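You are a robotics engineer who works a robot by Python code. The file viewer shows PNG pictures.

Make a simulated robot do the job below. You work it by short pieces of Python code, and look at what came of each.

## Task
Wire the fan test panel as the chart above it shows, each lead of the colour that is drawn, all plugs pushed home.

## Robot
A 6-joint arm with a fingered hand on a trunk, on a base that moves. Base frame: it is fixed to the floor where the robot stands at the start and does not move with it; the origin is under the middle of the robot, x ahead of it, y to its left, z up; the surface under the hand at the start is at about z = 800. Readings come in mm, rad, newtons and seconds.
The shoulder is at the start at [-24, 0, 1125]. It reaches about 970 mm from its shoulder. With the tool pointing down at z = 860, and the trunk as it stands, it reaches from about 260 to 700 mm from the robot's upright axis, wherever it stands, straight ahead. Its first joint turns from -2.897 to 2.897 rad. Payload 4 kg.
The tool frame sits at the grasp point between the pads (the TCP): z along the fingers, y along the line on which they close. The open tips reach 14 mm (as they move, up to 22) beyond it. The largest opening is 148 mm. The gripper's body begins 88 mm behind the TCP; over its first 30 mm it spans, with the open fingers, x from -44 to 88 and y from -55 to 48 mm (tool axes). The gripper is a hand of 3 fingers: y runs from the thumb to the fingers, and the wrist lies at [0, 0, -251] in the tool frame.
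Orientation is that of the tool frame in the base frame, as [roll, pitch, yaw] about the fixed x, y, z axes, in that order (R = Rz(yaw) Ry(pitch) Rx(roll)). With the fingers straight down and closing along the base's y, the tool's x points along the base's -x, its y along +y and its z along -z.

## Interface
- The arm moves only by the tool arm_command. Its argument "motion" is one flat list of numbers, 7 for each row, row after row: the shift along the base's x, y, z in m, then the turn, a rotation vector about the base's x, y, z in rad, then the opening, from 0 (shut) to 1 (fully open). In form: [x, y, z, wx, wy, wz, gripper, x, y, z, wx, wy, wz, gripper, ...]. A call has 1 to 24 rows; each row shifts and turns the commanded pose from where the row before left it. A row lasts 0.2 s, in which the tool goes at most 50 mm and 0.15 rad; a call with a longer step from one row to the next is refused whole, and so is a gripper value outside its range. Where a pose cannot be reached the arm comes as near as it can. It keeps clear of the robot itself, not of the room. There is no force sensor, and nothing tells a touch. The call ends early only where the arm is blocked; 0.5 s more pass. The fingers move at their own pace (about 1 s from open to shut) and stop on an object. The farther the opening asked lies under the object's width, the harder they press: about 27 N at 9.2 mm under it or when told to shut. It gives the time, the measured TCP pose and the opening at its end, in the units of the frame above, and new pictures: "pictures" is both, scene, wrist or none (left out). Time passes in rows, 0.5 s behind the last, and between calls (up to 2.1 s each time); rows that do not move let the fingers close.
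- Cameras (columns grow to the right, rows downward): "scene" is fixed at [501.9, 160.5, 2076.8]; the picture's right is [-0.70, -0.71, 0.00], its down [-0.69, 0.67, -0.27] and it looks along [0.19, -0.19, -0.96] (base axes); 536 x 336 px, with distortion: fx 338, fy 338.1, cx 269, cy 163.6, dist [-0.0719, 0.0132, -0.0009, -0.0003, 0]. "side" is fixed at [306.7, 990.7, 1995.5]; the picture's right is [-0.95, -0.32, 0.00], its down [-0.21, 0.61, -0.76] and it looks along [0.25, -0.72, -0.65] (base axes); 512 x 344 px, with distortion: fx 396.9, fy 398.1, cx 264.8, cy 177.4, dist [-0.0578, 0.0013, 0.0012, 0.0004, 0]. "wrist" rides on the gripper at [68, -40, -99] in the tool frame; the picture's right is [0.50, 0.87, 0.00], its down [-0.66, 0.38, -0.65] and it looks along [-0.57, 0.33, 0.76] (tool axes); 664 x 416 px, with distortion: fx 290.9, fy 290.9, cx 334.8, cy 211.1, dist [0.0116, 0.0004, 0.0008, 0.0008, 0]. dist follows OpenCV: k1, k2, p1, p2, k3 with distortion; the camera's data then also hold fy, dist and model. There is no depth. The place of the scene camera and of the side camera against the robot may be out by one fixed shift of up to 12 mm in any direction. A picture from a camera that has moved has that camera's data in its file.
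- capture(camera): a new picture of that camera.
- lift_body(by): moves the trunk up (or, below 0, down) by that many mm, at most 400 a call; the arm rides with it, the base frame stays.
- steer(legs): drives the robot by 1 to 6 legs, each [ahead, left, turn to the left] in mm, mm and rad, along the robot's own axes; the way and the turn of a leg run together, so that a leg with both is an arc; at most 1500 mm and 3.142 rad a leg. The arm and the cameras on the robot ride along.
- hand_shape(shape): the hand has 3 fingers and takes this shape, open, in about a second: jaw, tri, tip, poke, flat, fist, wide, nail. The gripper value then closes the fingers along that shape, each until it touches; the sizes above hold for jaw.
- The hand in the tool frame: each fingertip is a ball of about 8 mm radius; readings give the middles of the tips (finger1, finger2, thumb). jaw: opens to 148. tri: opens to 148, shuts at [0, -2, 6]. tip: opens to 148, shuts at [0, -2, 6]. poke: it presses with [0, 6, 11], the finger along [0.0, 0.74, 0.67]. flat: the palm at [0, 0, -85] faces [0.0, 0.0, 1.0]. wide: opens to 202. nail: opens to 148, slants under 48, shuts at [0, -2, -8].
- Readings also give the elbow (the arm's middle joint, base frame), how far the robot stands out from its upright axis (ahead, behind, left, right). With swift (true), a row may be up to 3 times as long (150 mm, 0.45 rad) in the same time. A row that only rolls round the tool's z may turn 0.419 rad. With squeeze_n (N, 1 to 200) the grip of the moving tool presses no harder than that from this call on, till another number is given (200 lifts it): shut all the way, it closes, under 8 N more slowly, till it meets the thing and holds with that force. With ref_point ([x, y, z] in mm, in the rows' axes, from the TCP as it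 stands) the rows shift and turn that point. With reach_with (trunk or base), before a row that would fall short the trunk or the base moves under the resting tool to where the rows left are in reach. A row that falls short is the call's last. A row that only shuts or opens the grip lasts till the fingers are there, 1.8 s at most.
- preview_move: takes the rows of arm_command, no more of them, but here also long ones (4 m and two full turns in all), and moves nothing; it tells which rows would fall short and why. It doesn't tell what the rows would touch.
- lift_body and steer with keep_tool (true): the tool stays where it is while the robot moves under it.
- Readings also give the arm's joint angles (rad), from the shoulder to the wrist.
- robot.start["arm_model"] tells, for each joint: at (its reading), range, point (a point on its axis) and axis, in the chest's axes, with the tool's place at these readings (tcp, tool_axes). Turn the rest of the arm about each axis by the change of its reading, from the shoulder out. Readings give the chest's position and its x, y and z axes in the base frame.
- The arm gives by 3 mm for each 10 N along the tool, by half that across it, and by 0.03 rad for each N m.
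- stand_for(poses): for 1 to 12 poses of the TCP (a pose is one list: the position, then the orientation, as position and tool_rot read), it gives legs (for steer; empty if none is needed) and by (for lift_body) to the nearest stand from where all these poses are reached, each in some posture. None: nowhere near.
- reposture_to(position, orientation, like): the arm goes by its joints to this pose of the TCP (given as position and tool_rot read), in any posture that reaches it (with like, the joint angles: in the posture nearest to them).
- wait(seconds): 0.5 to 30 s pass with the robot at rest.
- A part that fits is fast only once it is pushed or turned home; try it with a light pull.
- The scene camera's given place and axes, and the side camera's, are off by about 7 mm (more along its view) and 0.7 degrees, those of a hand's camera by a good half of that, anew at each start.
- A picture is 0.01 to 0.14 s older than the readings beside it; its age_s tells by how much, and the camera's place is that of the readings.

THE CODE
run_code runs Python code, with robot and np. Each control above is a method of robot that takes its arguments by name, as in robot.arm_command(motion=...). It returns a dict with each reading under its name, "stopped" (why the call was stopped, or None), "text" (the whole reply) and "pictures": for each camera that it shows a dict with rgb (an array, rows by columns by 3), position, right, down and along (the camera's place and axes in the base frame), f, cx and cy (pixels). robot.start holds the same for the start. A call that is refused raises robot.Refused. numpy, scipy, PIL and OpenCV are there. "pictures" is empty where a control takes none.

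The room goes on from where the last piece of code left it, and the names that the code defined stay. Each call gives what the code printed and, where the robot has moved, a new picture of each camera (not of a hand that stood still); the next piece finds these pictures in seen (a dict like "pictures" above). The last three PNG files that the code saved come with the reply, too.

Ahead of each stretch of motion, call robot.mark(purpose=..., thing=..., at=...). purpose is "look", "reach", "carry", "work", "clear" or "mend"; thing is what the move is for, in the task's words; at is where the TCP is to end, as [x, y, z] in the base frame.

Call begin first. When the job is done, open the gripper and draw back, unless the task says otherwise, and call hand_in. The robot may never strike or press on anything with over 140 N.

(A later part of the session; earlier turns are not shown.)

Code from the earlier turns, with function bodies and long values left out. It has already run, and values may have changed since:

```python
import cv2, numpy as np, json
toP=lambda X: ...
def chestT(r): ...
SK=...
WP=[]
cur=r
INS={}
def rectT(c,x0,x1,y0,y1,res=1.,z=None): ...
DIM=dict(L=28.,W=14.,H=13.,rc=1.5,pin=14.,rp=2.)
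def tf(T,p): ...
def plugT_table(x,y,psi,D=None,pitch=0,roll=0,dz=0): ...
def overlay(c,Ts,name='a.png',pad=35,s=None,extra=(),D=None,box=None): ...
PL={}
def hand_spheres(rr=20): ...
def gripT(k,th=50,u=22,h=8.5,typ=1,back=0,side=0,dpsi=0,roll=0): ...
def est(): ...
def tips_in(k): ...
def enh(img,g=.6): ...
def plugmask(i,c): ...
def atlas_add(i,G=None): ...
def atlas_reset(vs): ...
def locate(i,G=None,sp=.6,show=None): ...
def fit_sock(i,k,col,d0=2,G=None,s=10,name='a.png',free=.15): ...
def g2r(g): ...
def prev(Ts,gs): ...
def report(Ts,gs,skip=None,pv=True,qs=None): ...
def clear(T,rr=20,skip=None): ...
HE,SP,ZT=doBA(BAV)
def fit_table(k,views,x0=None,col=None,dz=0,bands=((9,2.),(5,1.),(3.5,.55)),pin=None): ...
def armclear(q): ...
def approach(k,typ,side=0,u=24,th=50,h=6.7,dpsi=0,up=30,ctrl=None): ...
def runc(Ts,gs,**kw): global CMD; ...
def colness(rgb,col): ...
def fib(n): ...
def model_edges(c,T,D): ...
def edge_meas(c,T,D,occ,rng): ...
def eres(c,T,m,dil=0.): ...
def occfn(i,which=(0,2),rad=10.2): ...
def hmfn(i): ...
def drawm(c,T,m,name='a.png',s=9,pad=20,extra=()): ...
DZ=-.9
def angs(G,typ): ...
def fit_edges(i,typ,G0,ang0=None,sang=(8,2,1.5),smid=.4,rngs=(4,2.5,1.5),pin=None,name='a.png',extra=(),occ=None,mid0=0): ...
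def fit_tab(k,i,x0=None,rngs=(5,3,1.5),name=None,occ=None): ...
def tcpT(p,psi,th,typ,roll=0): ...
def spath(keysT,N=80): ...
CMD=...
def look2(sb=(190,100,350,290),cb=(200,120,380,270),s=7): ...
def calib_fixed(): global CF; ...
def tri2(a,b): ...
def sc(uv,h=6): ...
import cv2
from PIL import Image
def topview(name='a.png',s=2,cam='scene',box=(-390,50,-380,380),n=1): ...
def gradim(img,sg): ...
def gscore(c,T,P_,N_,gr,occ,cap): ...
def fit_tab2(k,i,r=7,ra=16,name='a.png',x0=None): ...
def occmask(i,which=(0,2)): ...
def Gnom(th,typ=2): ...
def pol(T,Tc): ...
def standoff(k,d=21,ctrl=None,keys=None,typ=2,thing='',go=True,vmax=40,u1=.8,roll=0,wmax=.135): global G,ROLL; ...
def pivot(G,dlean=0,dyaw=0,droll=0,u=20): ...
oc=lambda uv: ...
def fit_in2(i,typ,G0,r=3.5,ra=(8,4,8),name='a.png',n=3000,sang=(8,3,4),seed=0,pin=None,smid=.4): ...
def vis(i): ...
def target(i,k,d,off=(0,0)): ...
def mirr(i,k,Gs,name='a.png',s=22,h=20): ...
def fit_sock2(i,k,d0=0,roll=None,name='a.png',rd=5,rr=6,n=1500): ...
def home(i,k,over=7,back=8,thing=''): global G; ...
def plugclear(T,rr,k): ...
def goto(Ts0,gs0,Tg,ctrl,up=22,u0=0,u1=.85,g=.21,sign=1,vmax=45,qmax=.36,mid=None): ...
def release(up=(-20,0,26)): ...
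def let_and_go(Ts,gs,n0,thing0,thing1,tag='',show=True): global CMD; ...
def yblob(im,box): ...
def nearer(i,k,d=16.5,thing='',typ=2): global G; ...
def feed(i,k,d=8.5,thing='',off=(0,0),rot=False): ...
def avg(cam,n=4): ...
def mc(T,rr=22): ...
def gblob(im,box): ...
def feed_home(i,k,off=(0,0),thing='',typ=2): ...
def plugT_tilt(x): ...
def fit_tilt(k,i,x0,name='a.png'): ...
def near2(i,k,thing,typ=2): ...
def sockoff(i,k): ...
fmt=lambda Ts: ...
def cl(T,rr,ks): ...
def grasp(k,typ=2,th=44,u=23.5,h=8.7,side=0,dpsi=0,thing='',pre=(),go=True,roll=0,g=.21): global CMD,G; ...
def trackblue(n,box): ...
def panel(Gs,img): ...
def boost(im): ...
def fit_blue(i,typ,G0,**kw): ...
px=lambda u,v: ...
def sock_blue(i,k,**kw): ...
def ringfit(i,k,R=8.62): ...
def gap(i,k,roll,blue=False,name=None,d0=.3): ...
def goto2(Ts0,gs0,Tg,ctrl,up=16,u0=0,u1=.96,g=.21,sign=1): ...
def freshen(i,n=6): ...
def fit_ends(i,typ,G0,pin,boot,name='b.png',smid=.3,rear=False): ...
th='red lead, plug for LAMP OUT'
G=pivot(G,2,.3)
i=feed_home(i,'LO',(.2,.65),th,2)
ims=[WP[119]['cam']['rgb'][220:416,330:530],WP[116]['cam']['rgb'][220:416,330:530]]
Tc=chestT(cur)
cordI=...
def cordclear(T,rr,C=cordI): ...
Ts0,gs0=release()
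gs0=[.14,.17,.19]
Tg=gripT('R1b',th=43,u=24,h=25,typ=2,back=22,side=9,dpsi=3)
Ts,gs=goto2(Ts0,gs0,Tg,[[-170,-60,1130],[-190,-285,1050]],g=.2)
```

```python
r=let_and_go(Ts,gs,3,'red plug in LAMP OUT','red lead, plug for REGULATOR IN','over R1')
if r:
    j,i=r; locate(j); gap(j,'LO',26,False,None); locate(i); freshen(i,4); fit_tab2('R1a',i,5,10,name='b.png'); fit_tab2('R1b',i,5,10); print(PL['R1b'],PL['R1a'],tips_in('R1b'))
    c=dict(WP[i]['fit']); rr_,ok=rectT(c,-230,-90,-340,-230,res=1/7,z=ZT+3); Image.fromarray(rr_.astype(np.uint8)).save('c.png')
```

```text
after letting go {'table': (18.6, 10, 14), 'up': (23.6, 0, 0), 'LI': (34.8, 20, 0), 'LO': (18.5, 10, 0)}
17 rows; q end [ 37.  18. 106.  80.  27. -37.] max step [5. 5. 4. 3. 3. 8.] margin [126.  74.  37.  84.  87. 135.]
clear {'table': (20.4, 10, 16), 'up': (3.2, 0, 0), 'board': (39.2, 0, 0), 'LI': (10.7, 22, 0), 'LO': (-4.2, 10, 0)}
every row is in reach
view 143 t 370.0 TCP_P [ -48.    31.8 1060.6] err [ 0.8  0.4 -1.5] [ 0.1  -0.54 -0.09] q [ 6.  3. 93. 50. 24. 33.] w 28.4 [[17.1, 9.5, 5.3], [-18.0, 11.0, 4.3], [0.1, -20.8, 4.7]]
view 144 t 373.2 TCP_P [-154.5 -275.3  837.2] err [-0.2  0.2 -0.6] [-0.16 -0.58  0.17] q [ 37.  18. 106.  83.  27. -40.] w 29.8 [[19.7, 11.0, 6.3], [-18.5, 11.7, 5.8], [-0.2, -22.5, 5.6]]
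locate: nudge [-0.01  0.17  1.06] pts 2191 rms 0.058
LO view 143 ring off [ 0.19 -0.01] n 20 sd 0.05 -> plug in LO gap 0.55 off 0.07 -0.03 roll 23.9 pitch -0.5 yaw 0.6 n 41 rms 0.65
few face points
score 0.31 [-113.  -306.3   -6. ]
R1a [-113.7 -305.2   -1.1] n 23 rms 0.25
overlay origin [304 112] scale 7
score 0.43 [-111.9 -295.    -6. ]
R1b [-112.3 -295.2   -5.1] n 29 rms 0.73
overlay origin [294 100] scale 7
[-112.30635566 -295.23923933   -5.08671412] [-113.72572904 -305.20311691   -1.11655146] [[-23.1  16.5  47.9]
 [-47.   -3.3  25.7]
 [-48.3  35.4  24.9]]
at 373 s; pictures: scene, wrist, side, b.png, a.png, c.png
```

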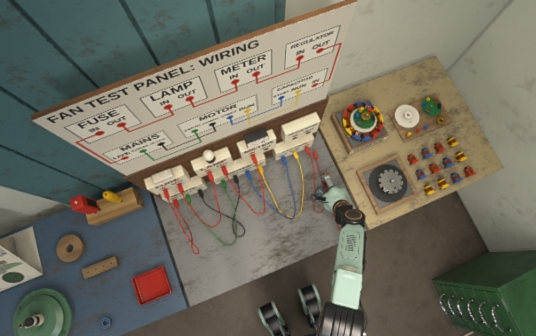

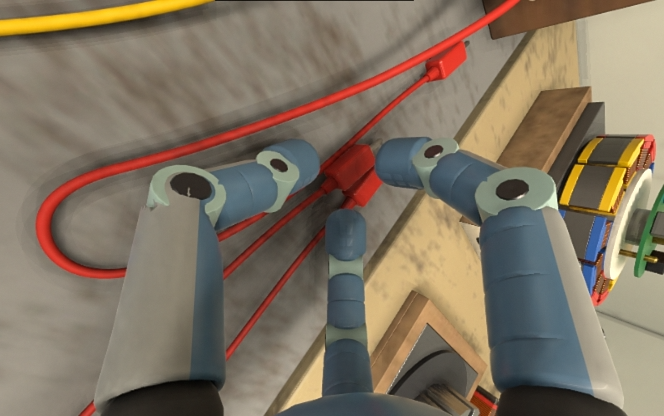

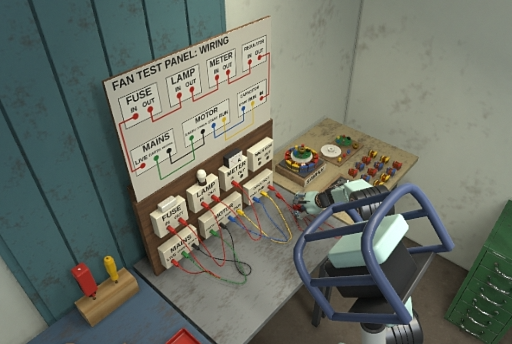

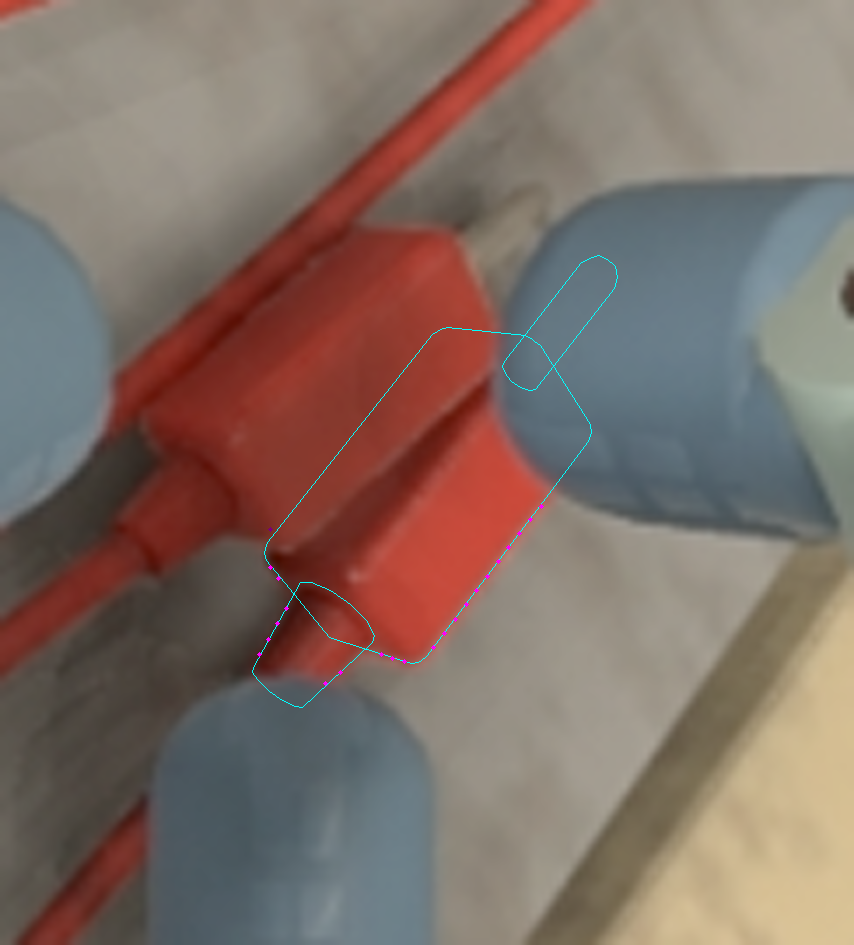

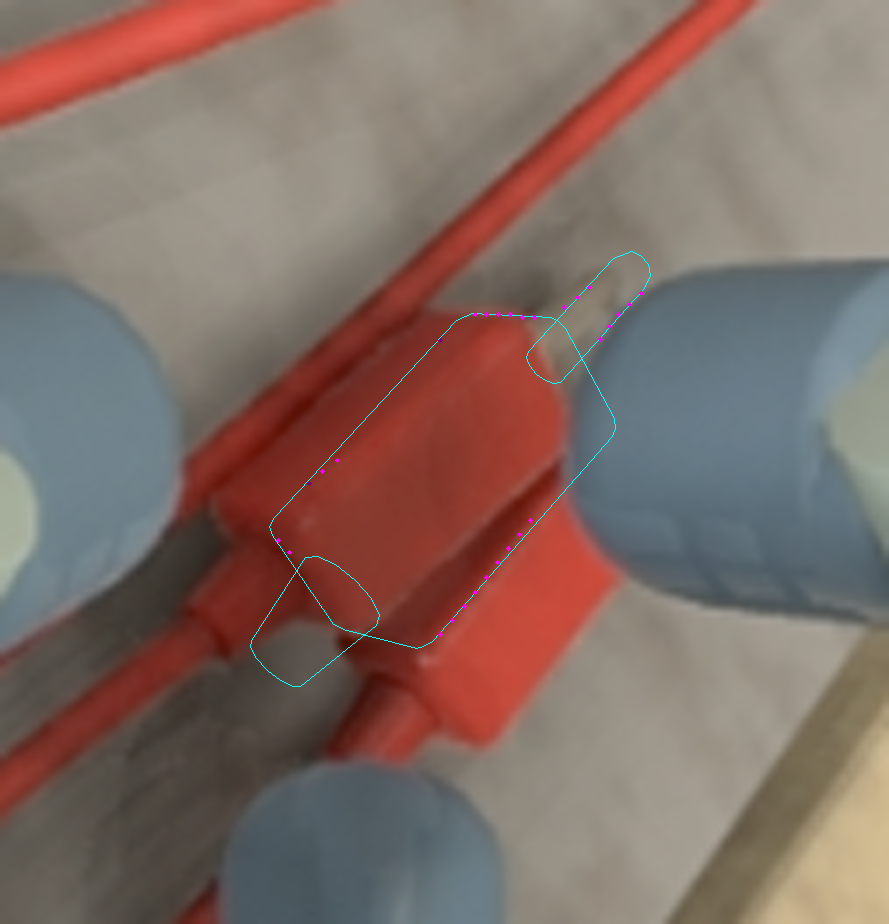

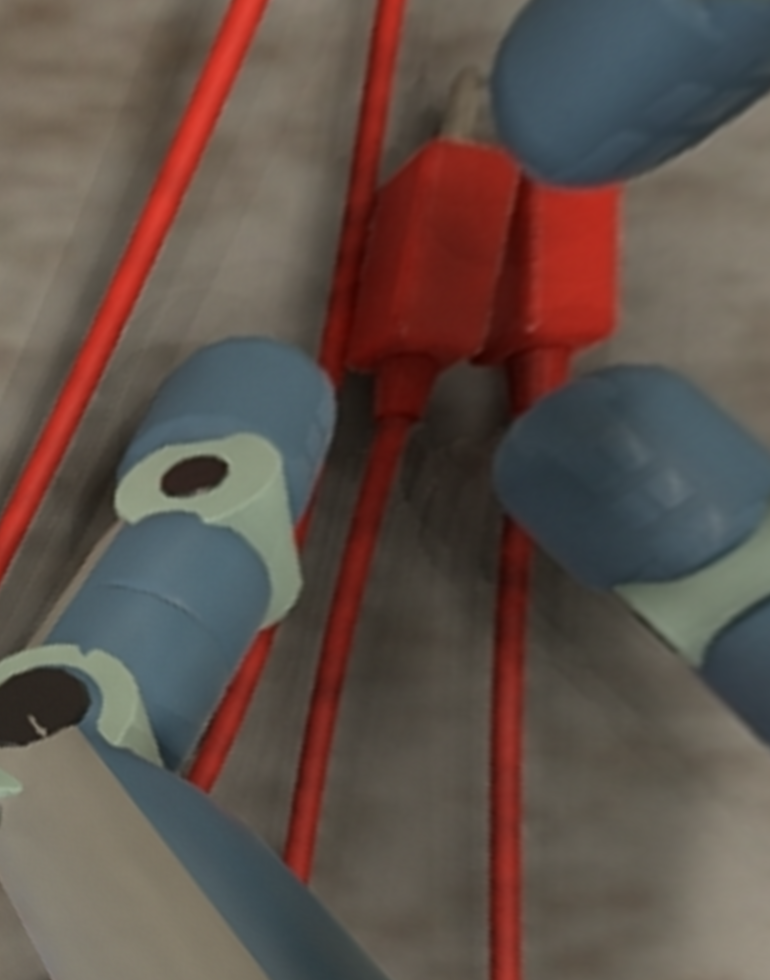

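```python
c=WP[i]['fit']; occ=occmask(i,(0,1,2))
def Tplug(x):
    ro=np.radians(x[3]); hz=(DIM['H']/2-1.5)*(abs(np.cos(ro))+abs(np.sin(ro)))+1.5
    return plugT_table(x[0],x[1],x[2],roll=x[3],pitch=x[4] if len(x)>4 else 0,dz=DZ+hz-DIM['H']/2+(x[5] if len(x)>5 else 0))
gr=gradim(enh(c['rgb'],.6),1.2); best=[]
for ro in range(-40,41,8):
    P_,N_,K_=model_edges(c,Tplug([-114,-291,-9,ro]),DIM)
    for ps in range(-18,1,3):
        for dx in np.arange(-3,3.1,1.):
            for dy in np.arange(-4,4.1,1.):
                x=[-114+dx,-291+dy,ps,ro]; best.append((gscore(c,Tplug(x),P_,N_,gr,occ,6),x))
best.sort(key=lambda b:-b[0]); print([(round(b[0],2),np.round(b[1],1).tolist()) for b in best[:8]])
cc=dict(c); cc['rgb']=enh(c['rgb'],.6); overlay(cc,[Tplug(best[0][1])],name='a.png',pad=14,s=10)
Image.fromarray(cv2.resize(enh(c['rgb'],.55)[125:225,305:400],None,fx=10,fy=10,interpolation=cv2.INTER_CUBIC)).save('b.png')
```

```text
[(np.float64(0.46), [-116.0, -292.0, -12.0, -8.0]), (np.float64(0.45), [-115.0, -293.0, -12.0, 0.0]), (np.float64(0.43), [-115.0, -293.0, -12.0, -8.0]), (np.float64(0.43), [-116.0, -293.0, -12.0, 0.0]), (np.float64(0.42), [-116.0, -292.0, -12.0, 8.0]), (np.float64(0.42), [-116.0, -293.0, -15.0, 0.0]), (np.float64(0.41), [-116.0, -292.0, -12.0, 0.0]), (np.float64(0.41), [-116.0, -293.0, -15.0, -8.0])]
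overlay origin [305 123] scale 10
at 373 s; pictures: a.png, b.png
```

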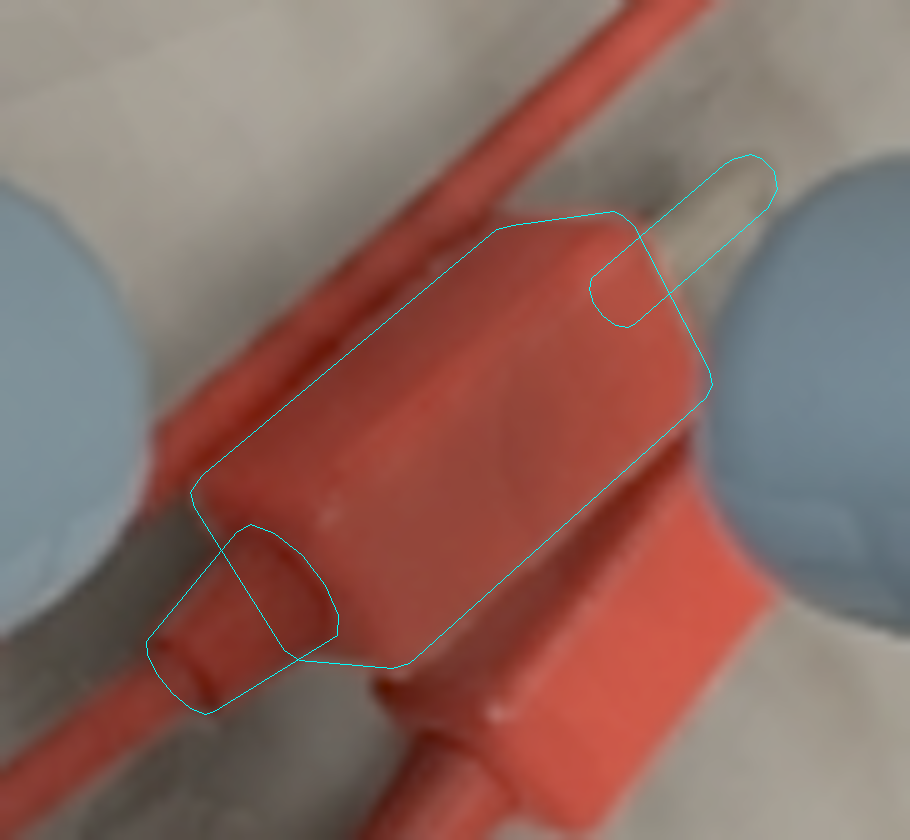

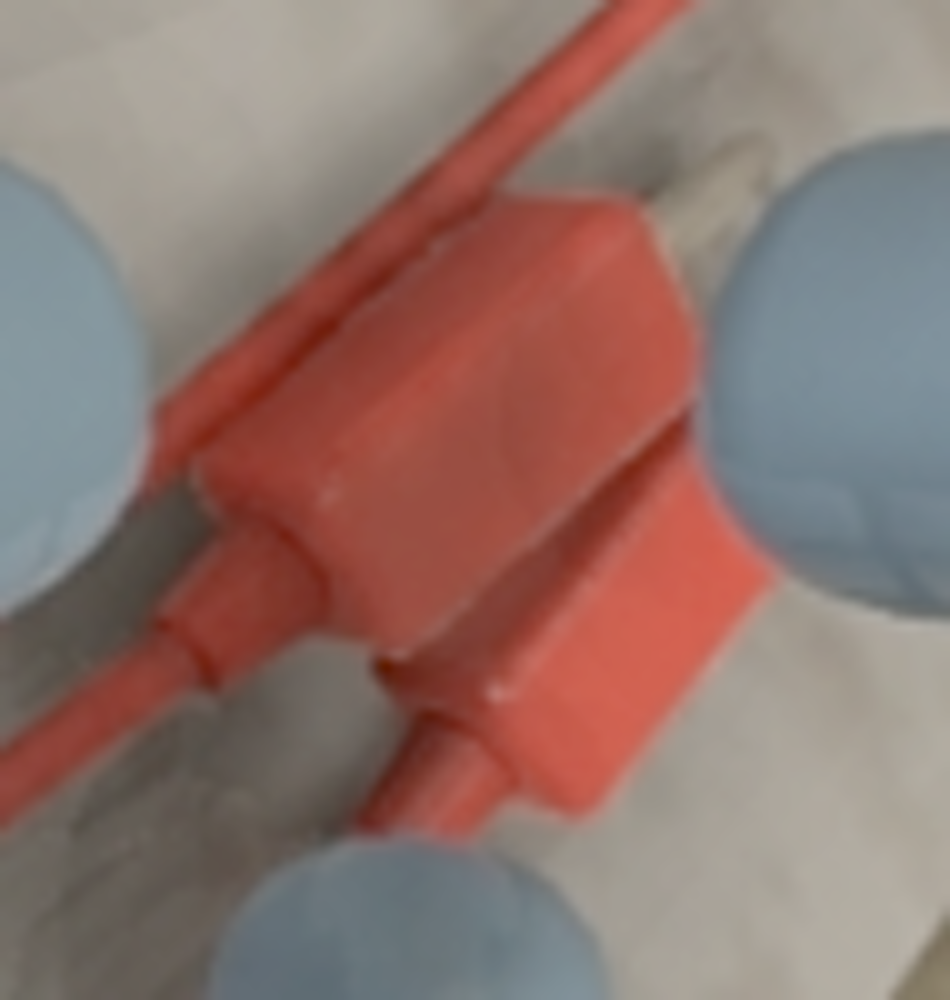

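```python
PL['R1b']=np.array([-115.3,-292.7,-12.])
oc=lambda uv:occ[np.clip(uv[:,1],0,415).astype(int),np.clip(uv[:,0],0,663).astype(int)]
fit_tab('R1b',i,PL['R1b'],rngs=(1.5,1.5),name='a.png',occ=oc)
print(tips_in('R1b'), np.round(toP(tf(est(),cur['fingertips'])),1))
for back,side in ((24,9),(20,9),(16,6),(14,0),(12,-4),(8,-1),(0,2)):
    T=gripT('R1b',th=43,u=24,h=9,typ=2,back=back,side=side,dpsi=5); print(back,side,np.round(toP(tf(T,cur['fingertips']))[1:],1).tolist(),plugclear(T,21.5,'R1a'),plugclear(T,21.5,'R1b'),cordclear(T,21.5))
```

```text
R1b [-115.5 -292.6  -12. ] n 54 rms 0.68
overlay origin [284 103] scale 7
[[-21.3  11.7  47.9]
 [-42.7 -10.8  25.7]
 [-48.5  27.5  24.9]] [[-133.8 -276.7  848.2]
 [-159.5 -294.4  826. ]
 [-157.2 -255.7  825.2]]
24 9 [[-162.3, -293.2, 810.7], [-158.7, -254.6, 809.9]] (9.0, 10) (5.3, 10) (9.0, 22, 10)
20 9 [[-158.4, -294.0, 810.7], [-154.8, -255.4, 809.9]] (5.4, 10) (2.1, 10) (7.2, 22, 10)
16 6 [[-155.1, -297.8, 810.7], [-151.5, -259.2, 809.9]] (0.5, 10) (2.4, 10) (8.6, 22, 10)
14 0 [[-154.4, -304.0, 810.7], [-150.8, -265.4, 809.9]] (-1.6, 10) (7.8, 10) (13.6, 22, 10)
12 -4 [[-153.3, -308.4, 810.7], [-149.6, -269.8, 809.9]] (-2.7, 10) (3.9, 20) (17.0, 22, 9)
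8 -1 [[-148.8, -306.3, 810.7], [-145.1, -267.7, 809.9]] (-6.1, 10) (5.2, 20) (12.5, 22, 9)
0 2 [[-140.3, -305.0, 810.7], [-136.7, -266.4, 809.9]] (-7.5, 10) (2.3, 10) (7.4, 22, 9)
at 373 s; pictures: a.png
```

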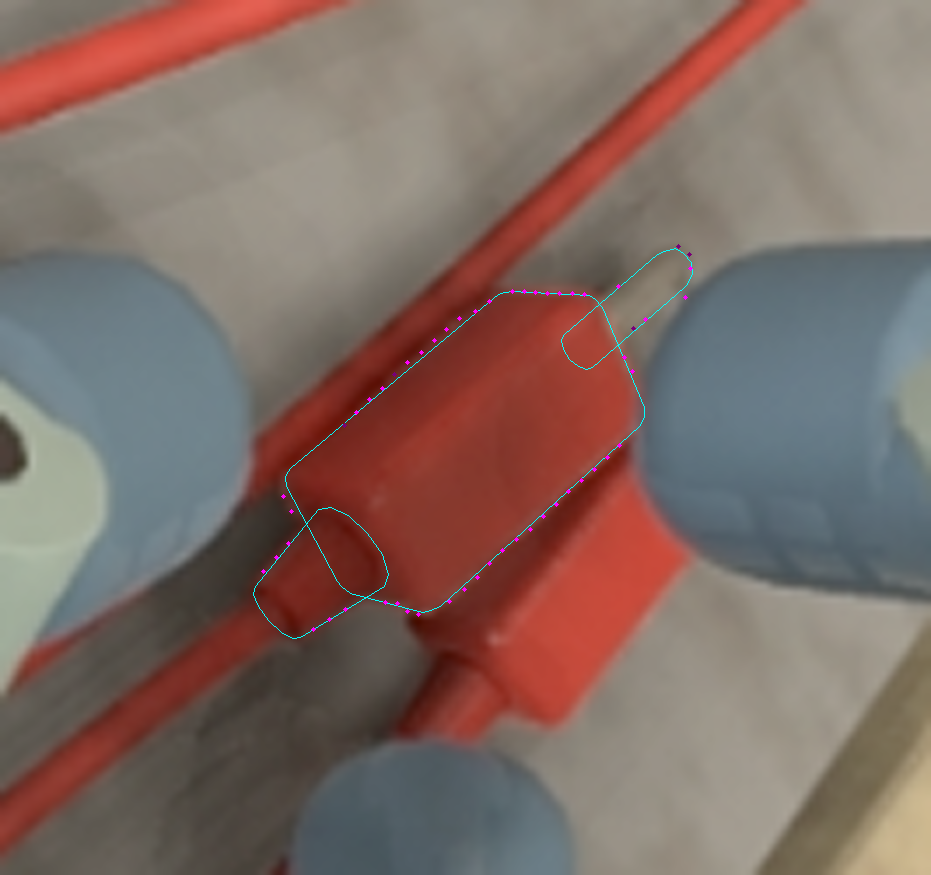

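```python
th='red lead, plug for REGULATOR IN'
V=vis(i); Ts=[]
for back,side,h,ro in ((19,9,16,3),(16,8.5,9.5,5),(12,5,9.2,5),(10.5,-1,9.2,5),(10,-6.5,9.2,5),(10,-6.5,9.2,5),(9,2,11,1)):
    T=gripT('R1b',th=43,u=24,h=h,typ=2,back=back,side=side,dpsi=5,roll=ro); Ts.append(T@np.linalg.inv(V)@CMD)
    print(np.round(toP(tf(T,cur['fingertips']))[1:],1).tolist(),plugclear(T,21.5,'R1b'),cordclear(T,21.5))
gs=[.2]*len(Ts)
if report(Ts,gs):
    robot.mark(purpose='reach',thing=th+' (part it from its twin)',at=Ts[-1][:3,3].tolist())
    i=runc(Ts,gs,tag='parted R1'); locate(i); freshen(i,3); fit_tab2('R1b',i,5,12); print(PL['R1b'],tips_in('R1b'))
    c=dict(WP[i]['fit']); rr_,ok=rectT(c,-230,-90,-350,-240,res=1/7,z=ZT+5); Image.fromarray(rr_.astype(np.uint8)).save('c.png')
```

```text
[[-157.5, -294.3, 816.6], [-153.8, -255.7, 818.0]] (4.1, 10) (12.8, 20, 9)
[[-154.6, -295.4, 809.5], [-151.0, -256.8, 812.1]] (0.0, 10) (9.3, 22, 10)
[[-151.4, -299.6, 809.2], [-147.8, -261.1, 811.8]] (2.8, 10) (11.1, 21, 9)
[[-151.2, -305.8, 809.2], [-147.6, -267.3, 811.8]] (6.5, 20) (15.2, 22, 9)
[[-151.9, -311.3, 809.2], [-148.2, -272.8, 811.8]] (1.5, 20) (19.6, 22, 9)
[[-151.9, -311.3, 809.2], [-148.2, -272.8, 811.8]] (1.5, 20) (19.6, 22, 9)
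[[-149.1, -303.2, 812.3], [-145.5, -264.5, 812.3]] (3.4, 10) (11.5, 22, 9)
7 rows; q end [ 37.  21. 103.  79.  26. -34.] max step [2. 2. 2. 3. 5. 7.] margin [125.  96.  42.  84.  84. 138.]
clear {'table': (3.9, 10, 2)}
every row is in reach
view 145 t 375.1 TCP_P [-142.3 -284.8  824. ] err [ 0.9  0.  -0.5] [ 0.22 -0.28  0.01] q [ 37.  21. 103.  80.  26. -35.] w 29.3 [[19.7, 11.0, 6.3], [-20.7, 11.7, 6.7], [-0.2, -22.5, 5.6]]
few face points
score 0.48 [-116.3 -292.   -12. ]
R1b [-115.9 -291.1   -9.6] n 51 rms 1.03
overlay origin [273 102] scale 7
[-115.88192129 -291.0836466    -9.60556301] [[ -6.2   2.8  34.3]
 [-30.5 -18.5  10.1]
 [-32.5  21.3  12.3]]
at 375 s; pictures: scene, wrist, side, a.png, c.png
```

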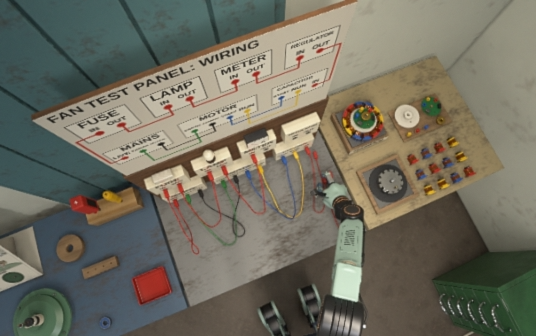

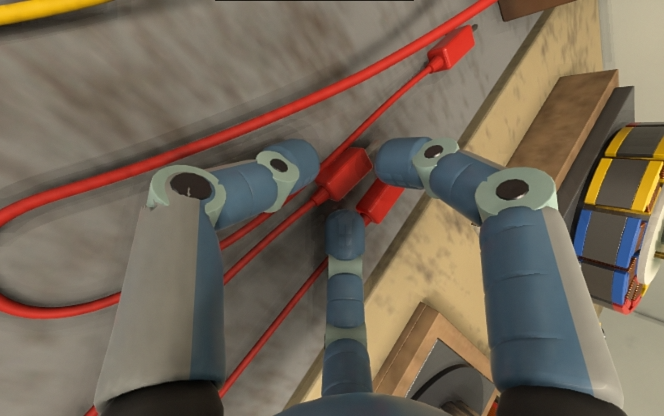

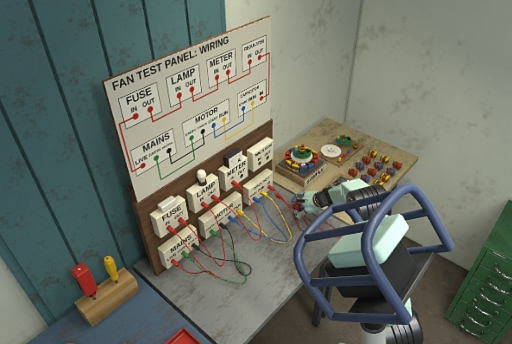

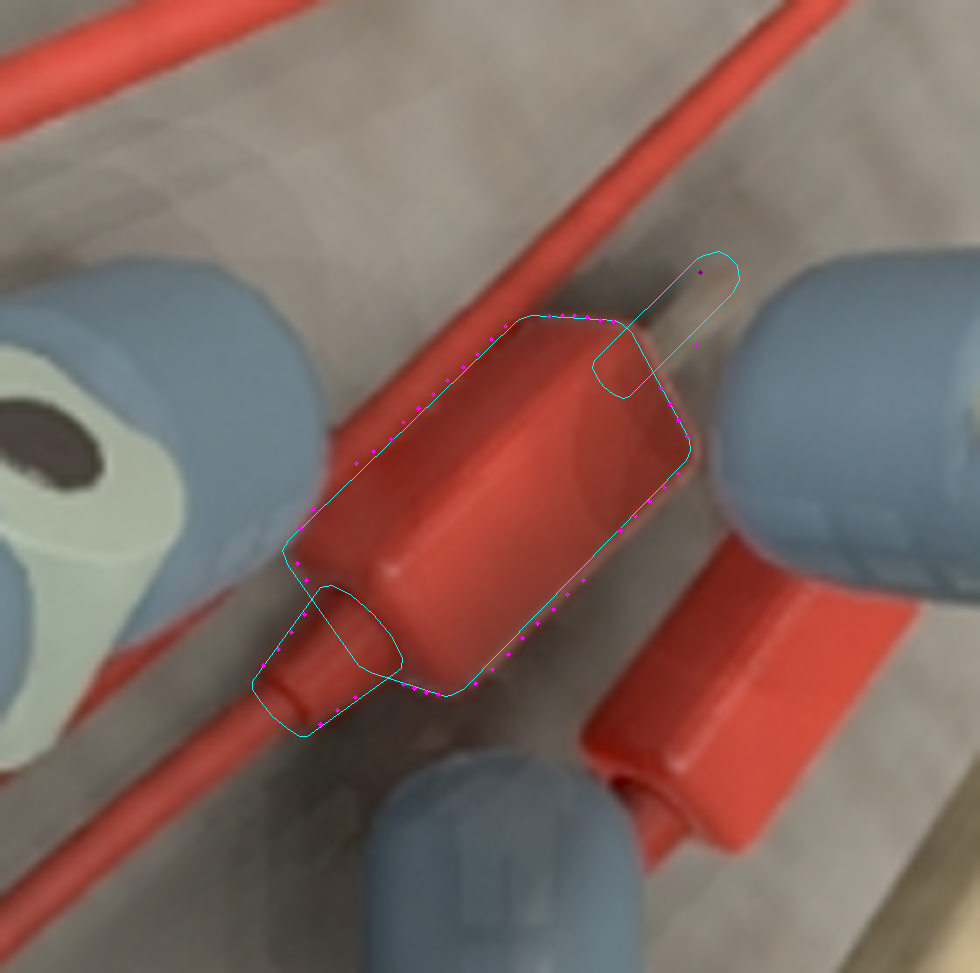

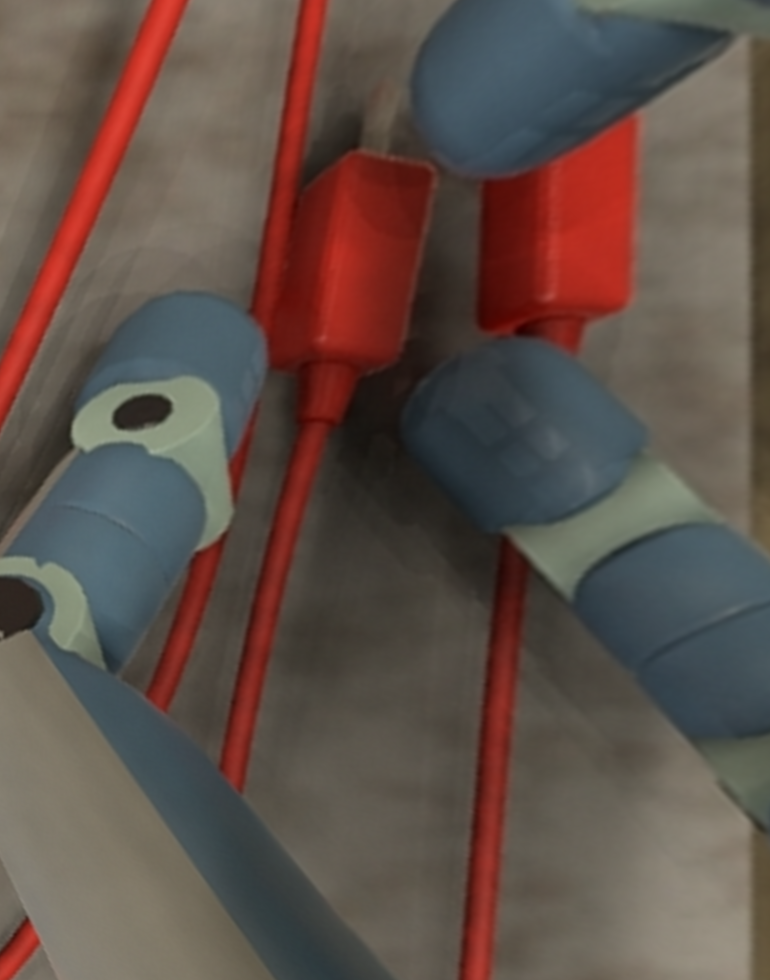

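```python
PL['R1b']=np.array([-115.7,-291.9,-11.]); PL['R1a']=np.array([-112.,-316.,-2.])
i=grasp('R1b',typ=2,th=43,u=24,h=8.7,side=3,dpsi=2,thing=th,g=.2)
```

```text
5 rows; q end [ 35.  22. 103.  83.  22. -36.] max step [2. 0. 0. 1. 4. 1.] margin [129.  96.  44.  81.  93. 136.]
clear {'table': (1.0, 20, 2)}
every row is in reach
view 146 t 376.6 TCP_P [-135.6 -284.8  818.7] err [-0.   0.2  1.7] [ 0.12 -0.61  0.  ] q [ 35.  21. 103.  85.  23. -38.] w 19.0 [[4.1, 1.6, -1.7], [-9.9, 8.4, 4.2], [-0.1, -12.2, 2.9]]
[[-18.9   3.9  22.6]
 [-20.8  -9.1  12.4]
 [-23.7  13.6  12. ]]
score 0.41 [43.   3.6 -0. ]
in hand: lean,roll,yaw [45.9  1.4  1.5] tips in plug [[-19.7, 1.1, 15.4], [-21.2, -11.5, 4.7], [-23.9, 11.1, 4.9]] pin tip [13.59  9.85 33.14] n 24 rms 0.58
overlay origin [286 122] scale 9
at 377 s; pictures: scene, wrist, side, a.png
```

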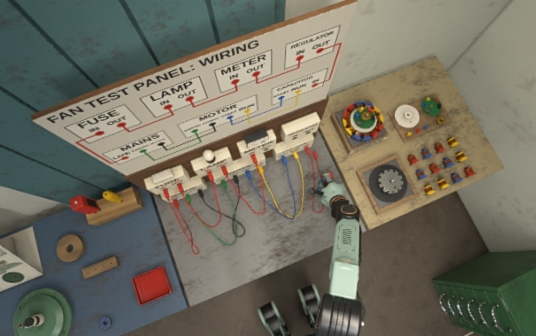

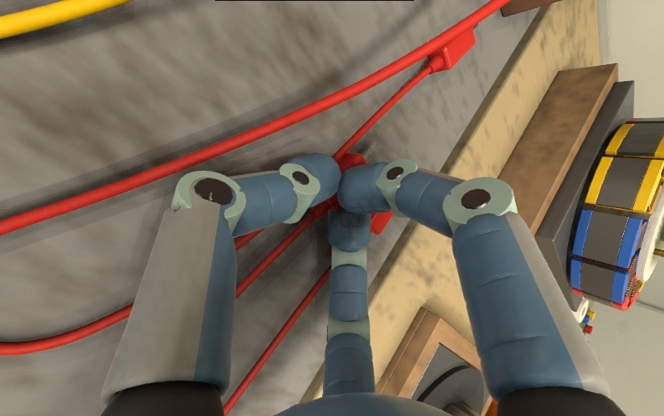

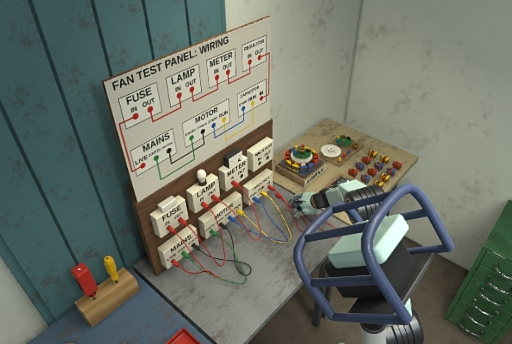

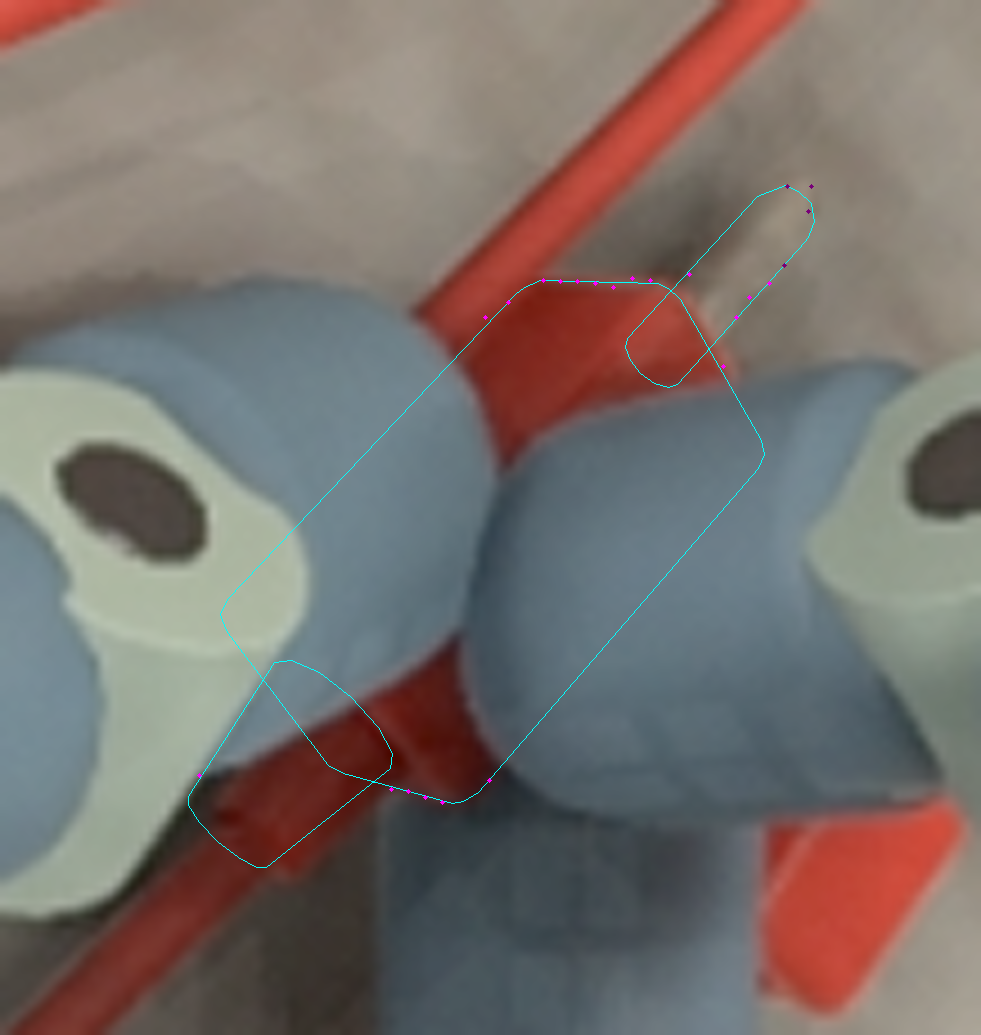

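```python
G=pivot(G,+8,-1.5)
keys=[tcpT([-138,-286,850],-8,43,2),tcpT([-140,-275,930],-5,46,2),tcpT([-115,-228,1010],-1,51,2)]
i=standoff('RI',d=22,keys=keys,typ=2,thing=th,roll=0,vmax=40,wmax=.148)
if i: print(np.round(np.array(ringfit(i,'RI')[:2])-SK['RI'],2)); sockoff(i,'RI')
```

```text
at home {'table': (222.5, 10), 'low': (93.5, 10), 'up': (3.6, 0), 'board': (39.6, 0), 'right': (182.0, 14), 'cI': (150.1, 12), 'mC': (239.6, 24), 'cR': (147.6, 10), 'neut': (352.9, 24), 'earth': (396.0, 24), 'mE': (276.8, 24), 'live': (440.1, 24), 'FI': (372.8, 34), 'FO': (327.2, 34), 'LI': (232.8, 34), 'mR': (179.1, 22), 'cS': (149.3, 21), 'mS': (207.0, 24), 'MI': (97.6, 24), 'LO': (191.1, 34)} 37/55/-2
10 rows; q end [30. 13. 82. 58. 37. -6.] max step [2. 3. 7. 9. 3. 8.] margin [126.  91.  45.  88.  78. 142.]
clear {'table': (24.7, 20, 0), 'up': (25.6, 0, 9)}
every row is in reach
view 147 t 379.0 TCP_P [ -44.  -205.7 1039. ] err [ 1.  -0.2 -0. ] [-0.   -0.06  0.03] q [30. 13. 82. 58. 37. -6.] w 17.0 [[2.6, 0.7, -2.0], [-9.9, 8.4, 4.2], [-0.4, -11.8, 4.7]]
score 0.47 [56.8  1.2 -0.4]
in hand: lean,roll,yaw [57.5 -0.1 -0.4] tips in plug [[-23.7, 2.0, 14.3], [-22.4, -10.9, 5.1], [-22.8, 11.3, 3.2]] pin tip [ 8.87  6.29 37.54] n 30 rms 0.81
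overlay origin [290 122] scale 9
locate: nudge [0.29 0.48 0.16] pts 1347 rms 0.100
overlay origin [288 102] scale 10
plug face vs socket [-20.94   1.2   -1.57] pin tip [-6.99  2.11 -2.42] roll,pitch,yaw [1.3 3.5 3.7]
[-0.1  -0.41]
socket seen at [-0.55 -0.62] R 8.63 n 27 rms 0.18
at 379 s; pictures: scene, wrist, side, b.png, a.png
```

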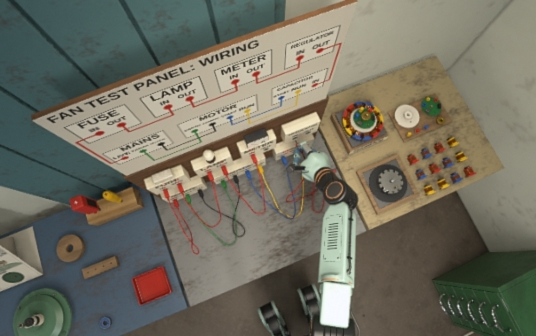

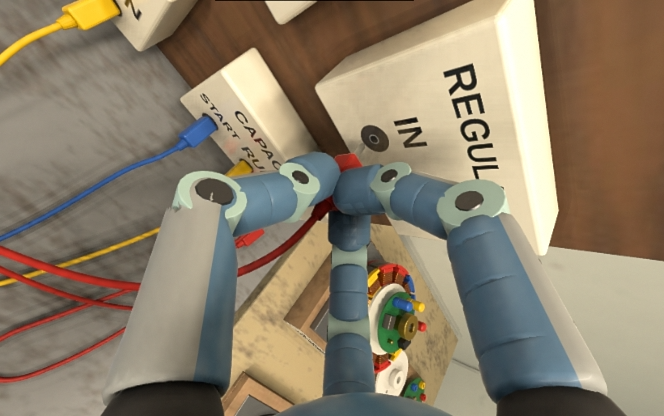

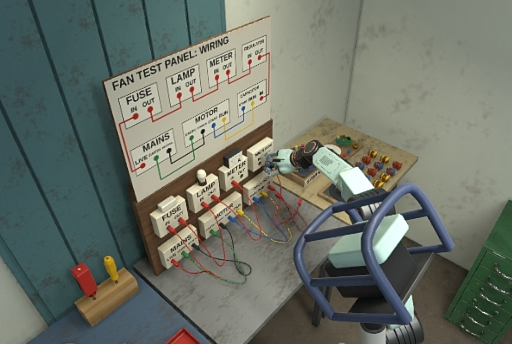

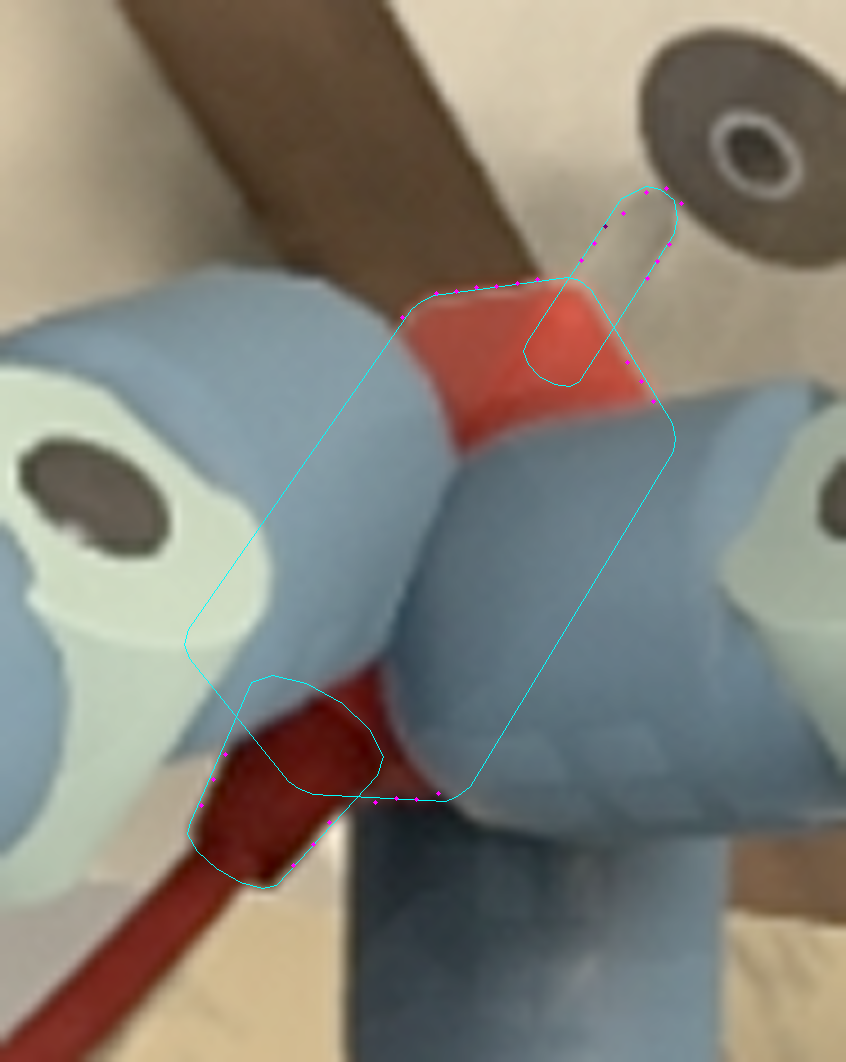

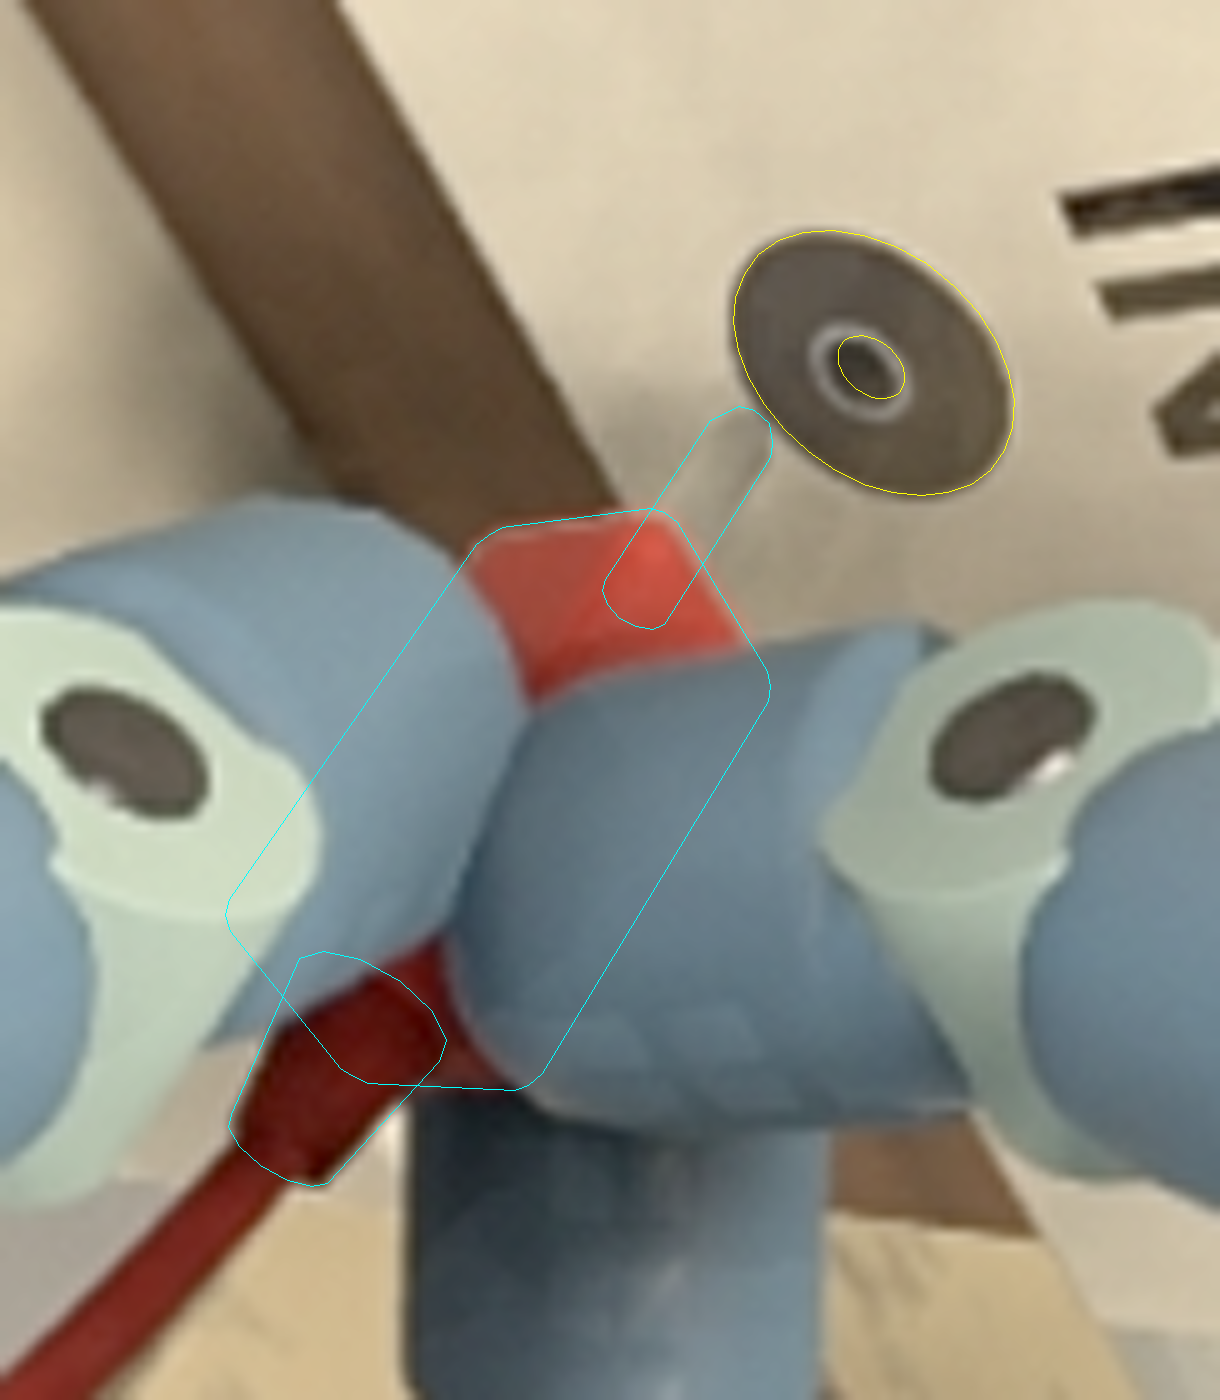

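```python
atlas_add(i,G)
SK['RI']=(SK['RI'][0]-.25,SK['RI'][1]-.5)
G=pivot(G,.5,.4); Gp=G.copy()
i=near2(i,'RI',th,2); print(np.round(np.array(ringfit(i,'RI')[:2])-SK['RI'],2))
```

```text
3 rows; q end [ 28.  11.  87.  65.  29. -12.] max step [1. 1. 2. 3. 3. 2.] margin [134.  95.  60.  99.  81. 160.]
clear {'up': (22.6, 0, 2)}
every row is in reach
view 148 t 380.0 TCP_P [ -40.5 -205.2 1038.2] err [ 0.8 -0.1 -0.4] [-0.02 -0.64  0.14] q [ 29.  11.  87.  67.  29. -14.] w 17.1 [[2.6, 0.7, -2.0], [-10.9, 8.3, 3.9], [-0.4, -11.8, 4.7]]
locate: nudge [-0.05  0.37 -0.68] pts 2527 rms 0.047
score 0.41 [57.7 -1.1  0.4]
in hand: lean,roll,yaw [59.4 -1.4  1.3] tips in plug [[-24.6, 2.4, 14.5], [-23.3, -11.1, 5.0], [-23.6, 11.5, 3.3]] pin tip [ 7.25  6.76 38.63] n 24 rms 0.70
overlay origin [296 112] scale 9
plug face vs socket [-16.58  -0.87  -1.98] pin tip [-2.59 -1.36 -2.21] roll,pitch,yaw [ 1.3  1.  -2. ]
with the earlier fit [-2.9   0.1  -0.95]
[0.1  0.05]
at 380 s; pictures: scene, wrist, side, a.png, b.png
```

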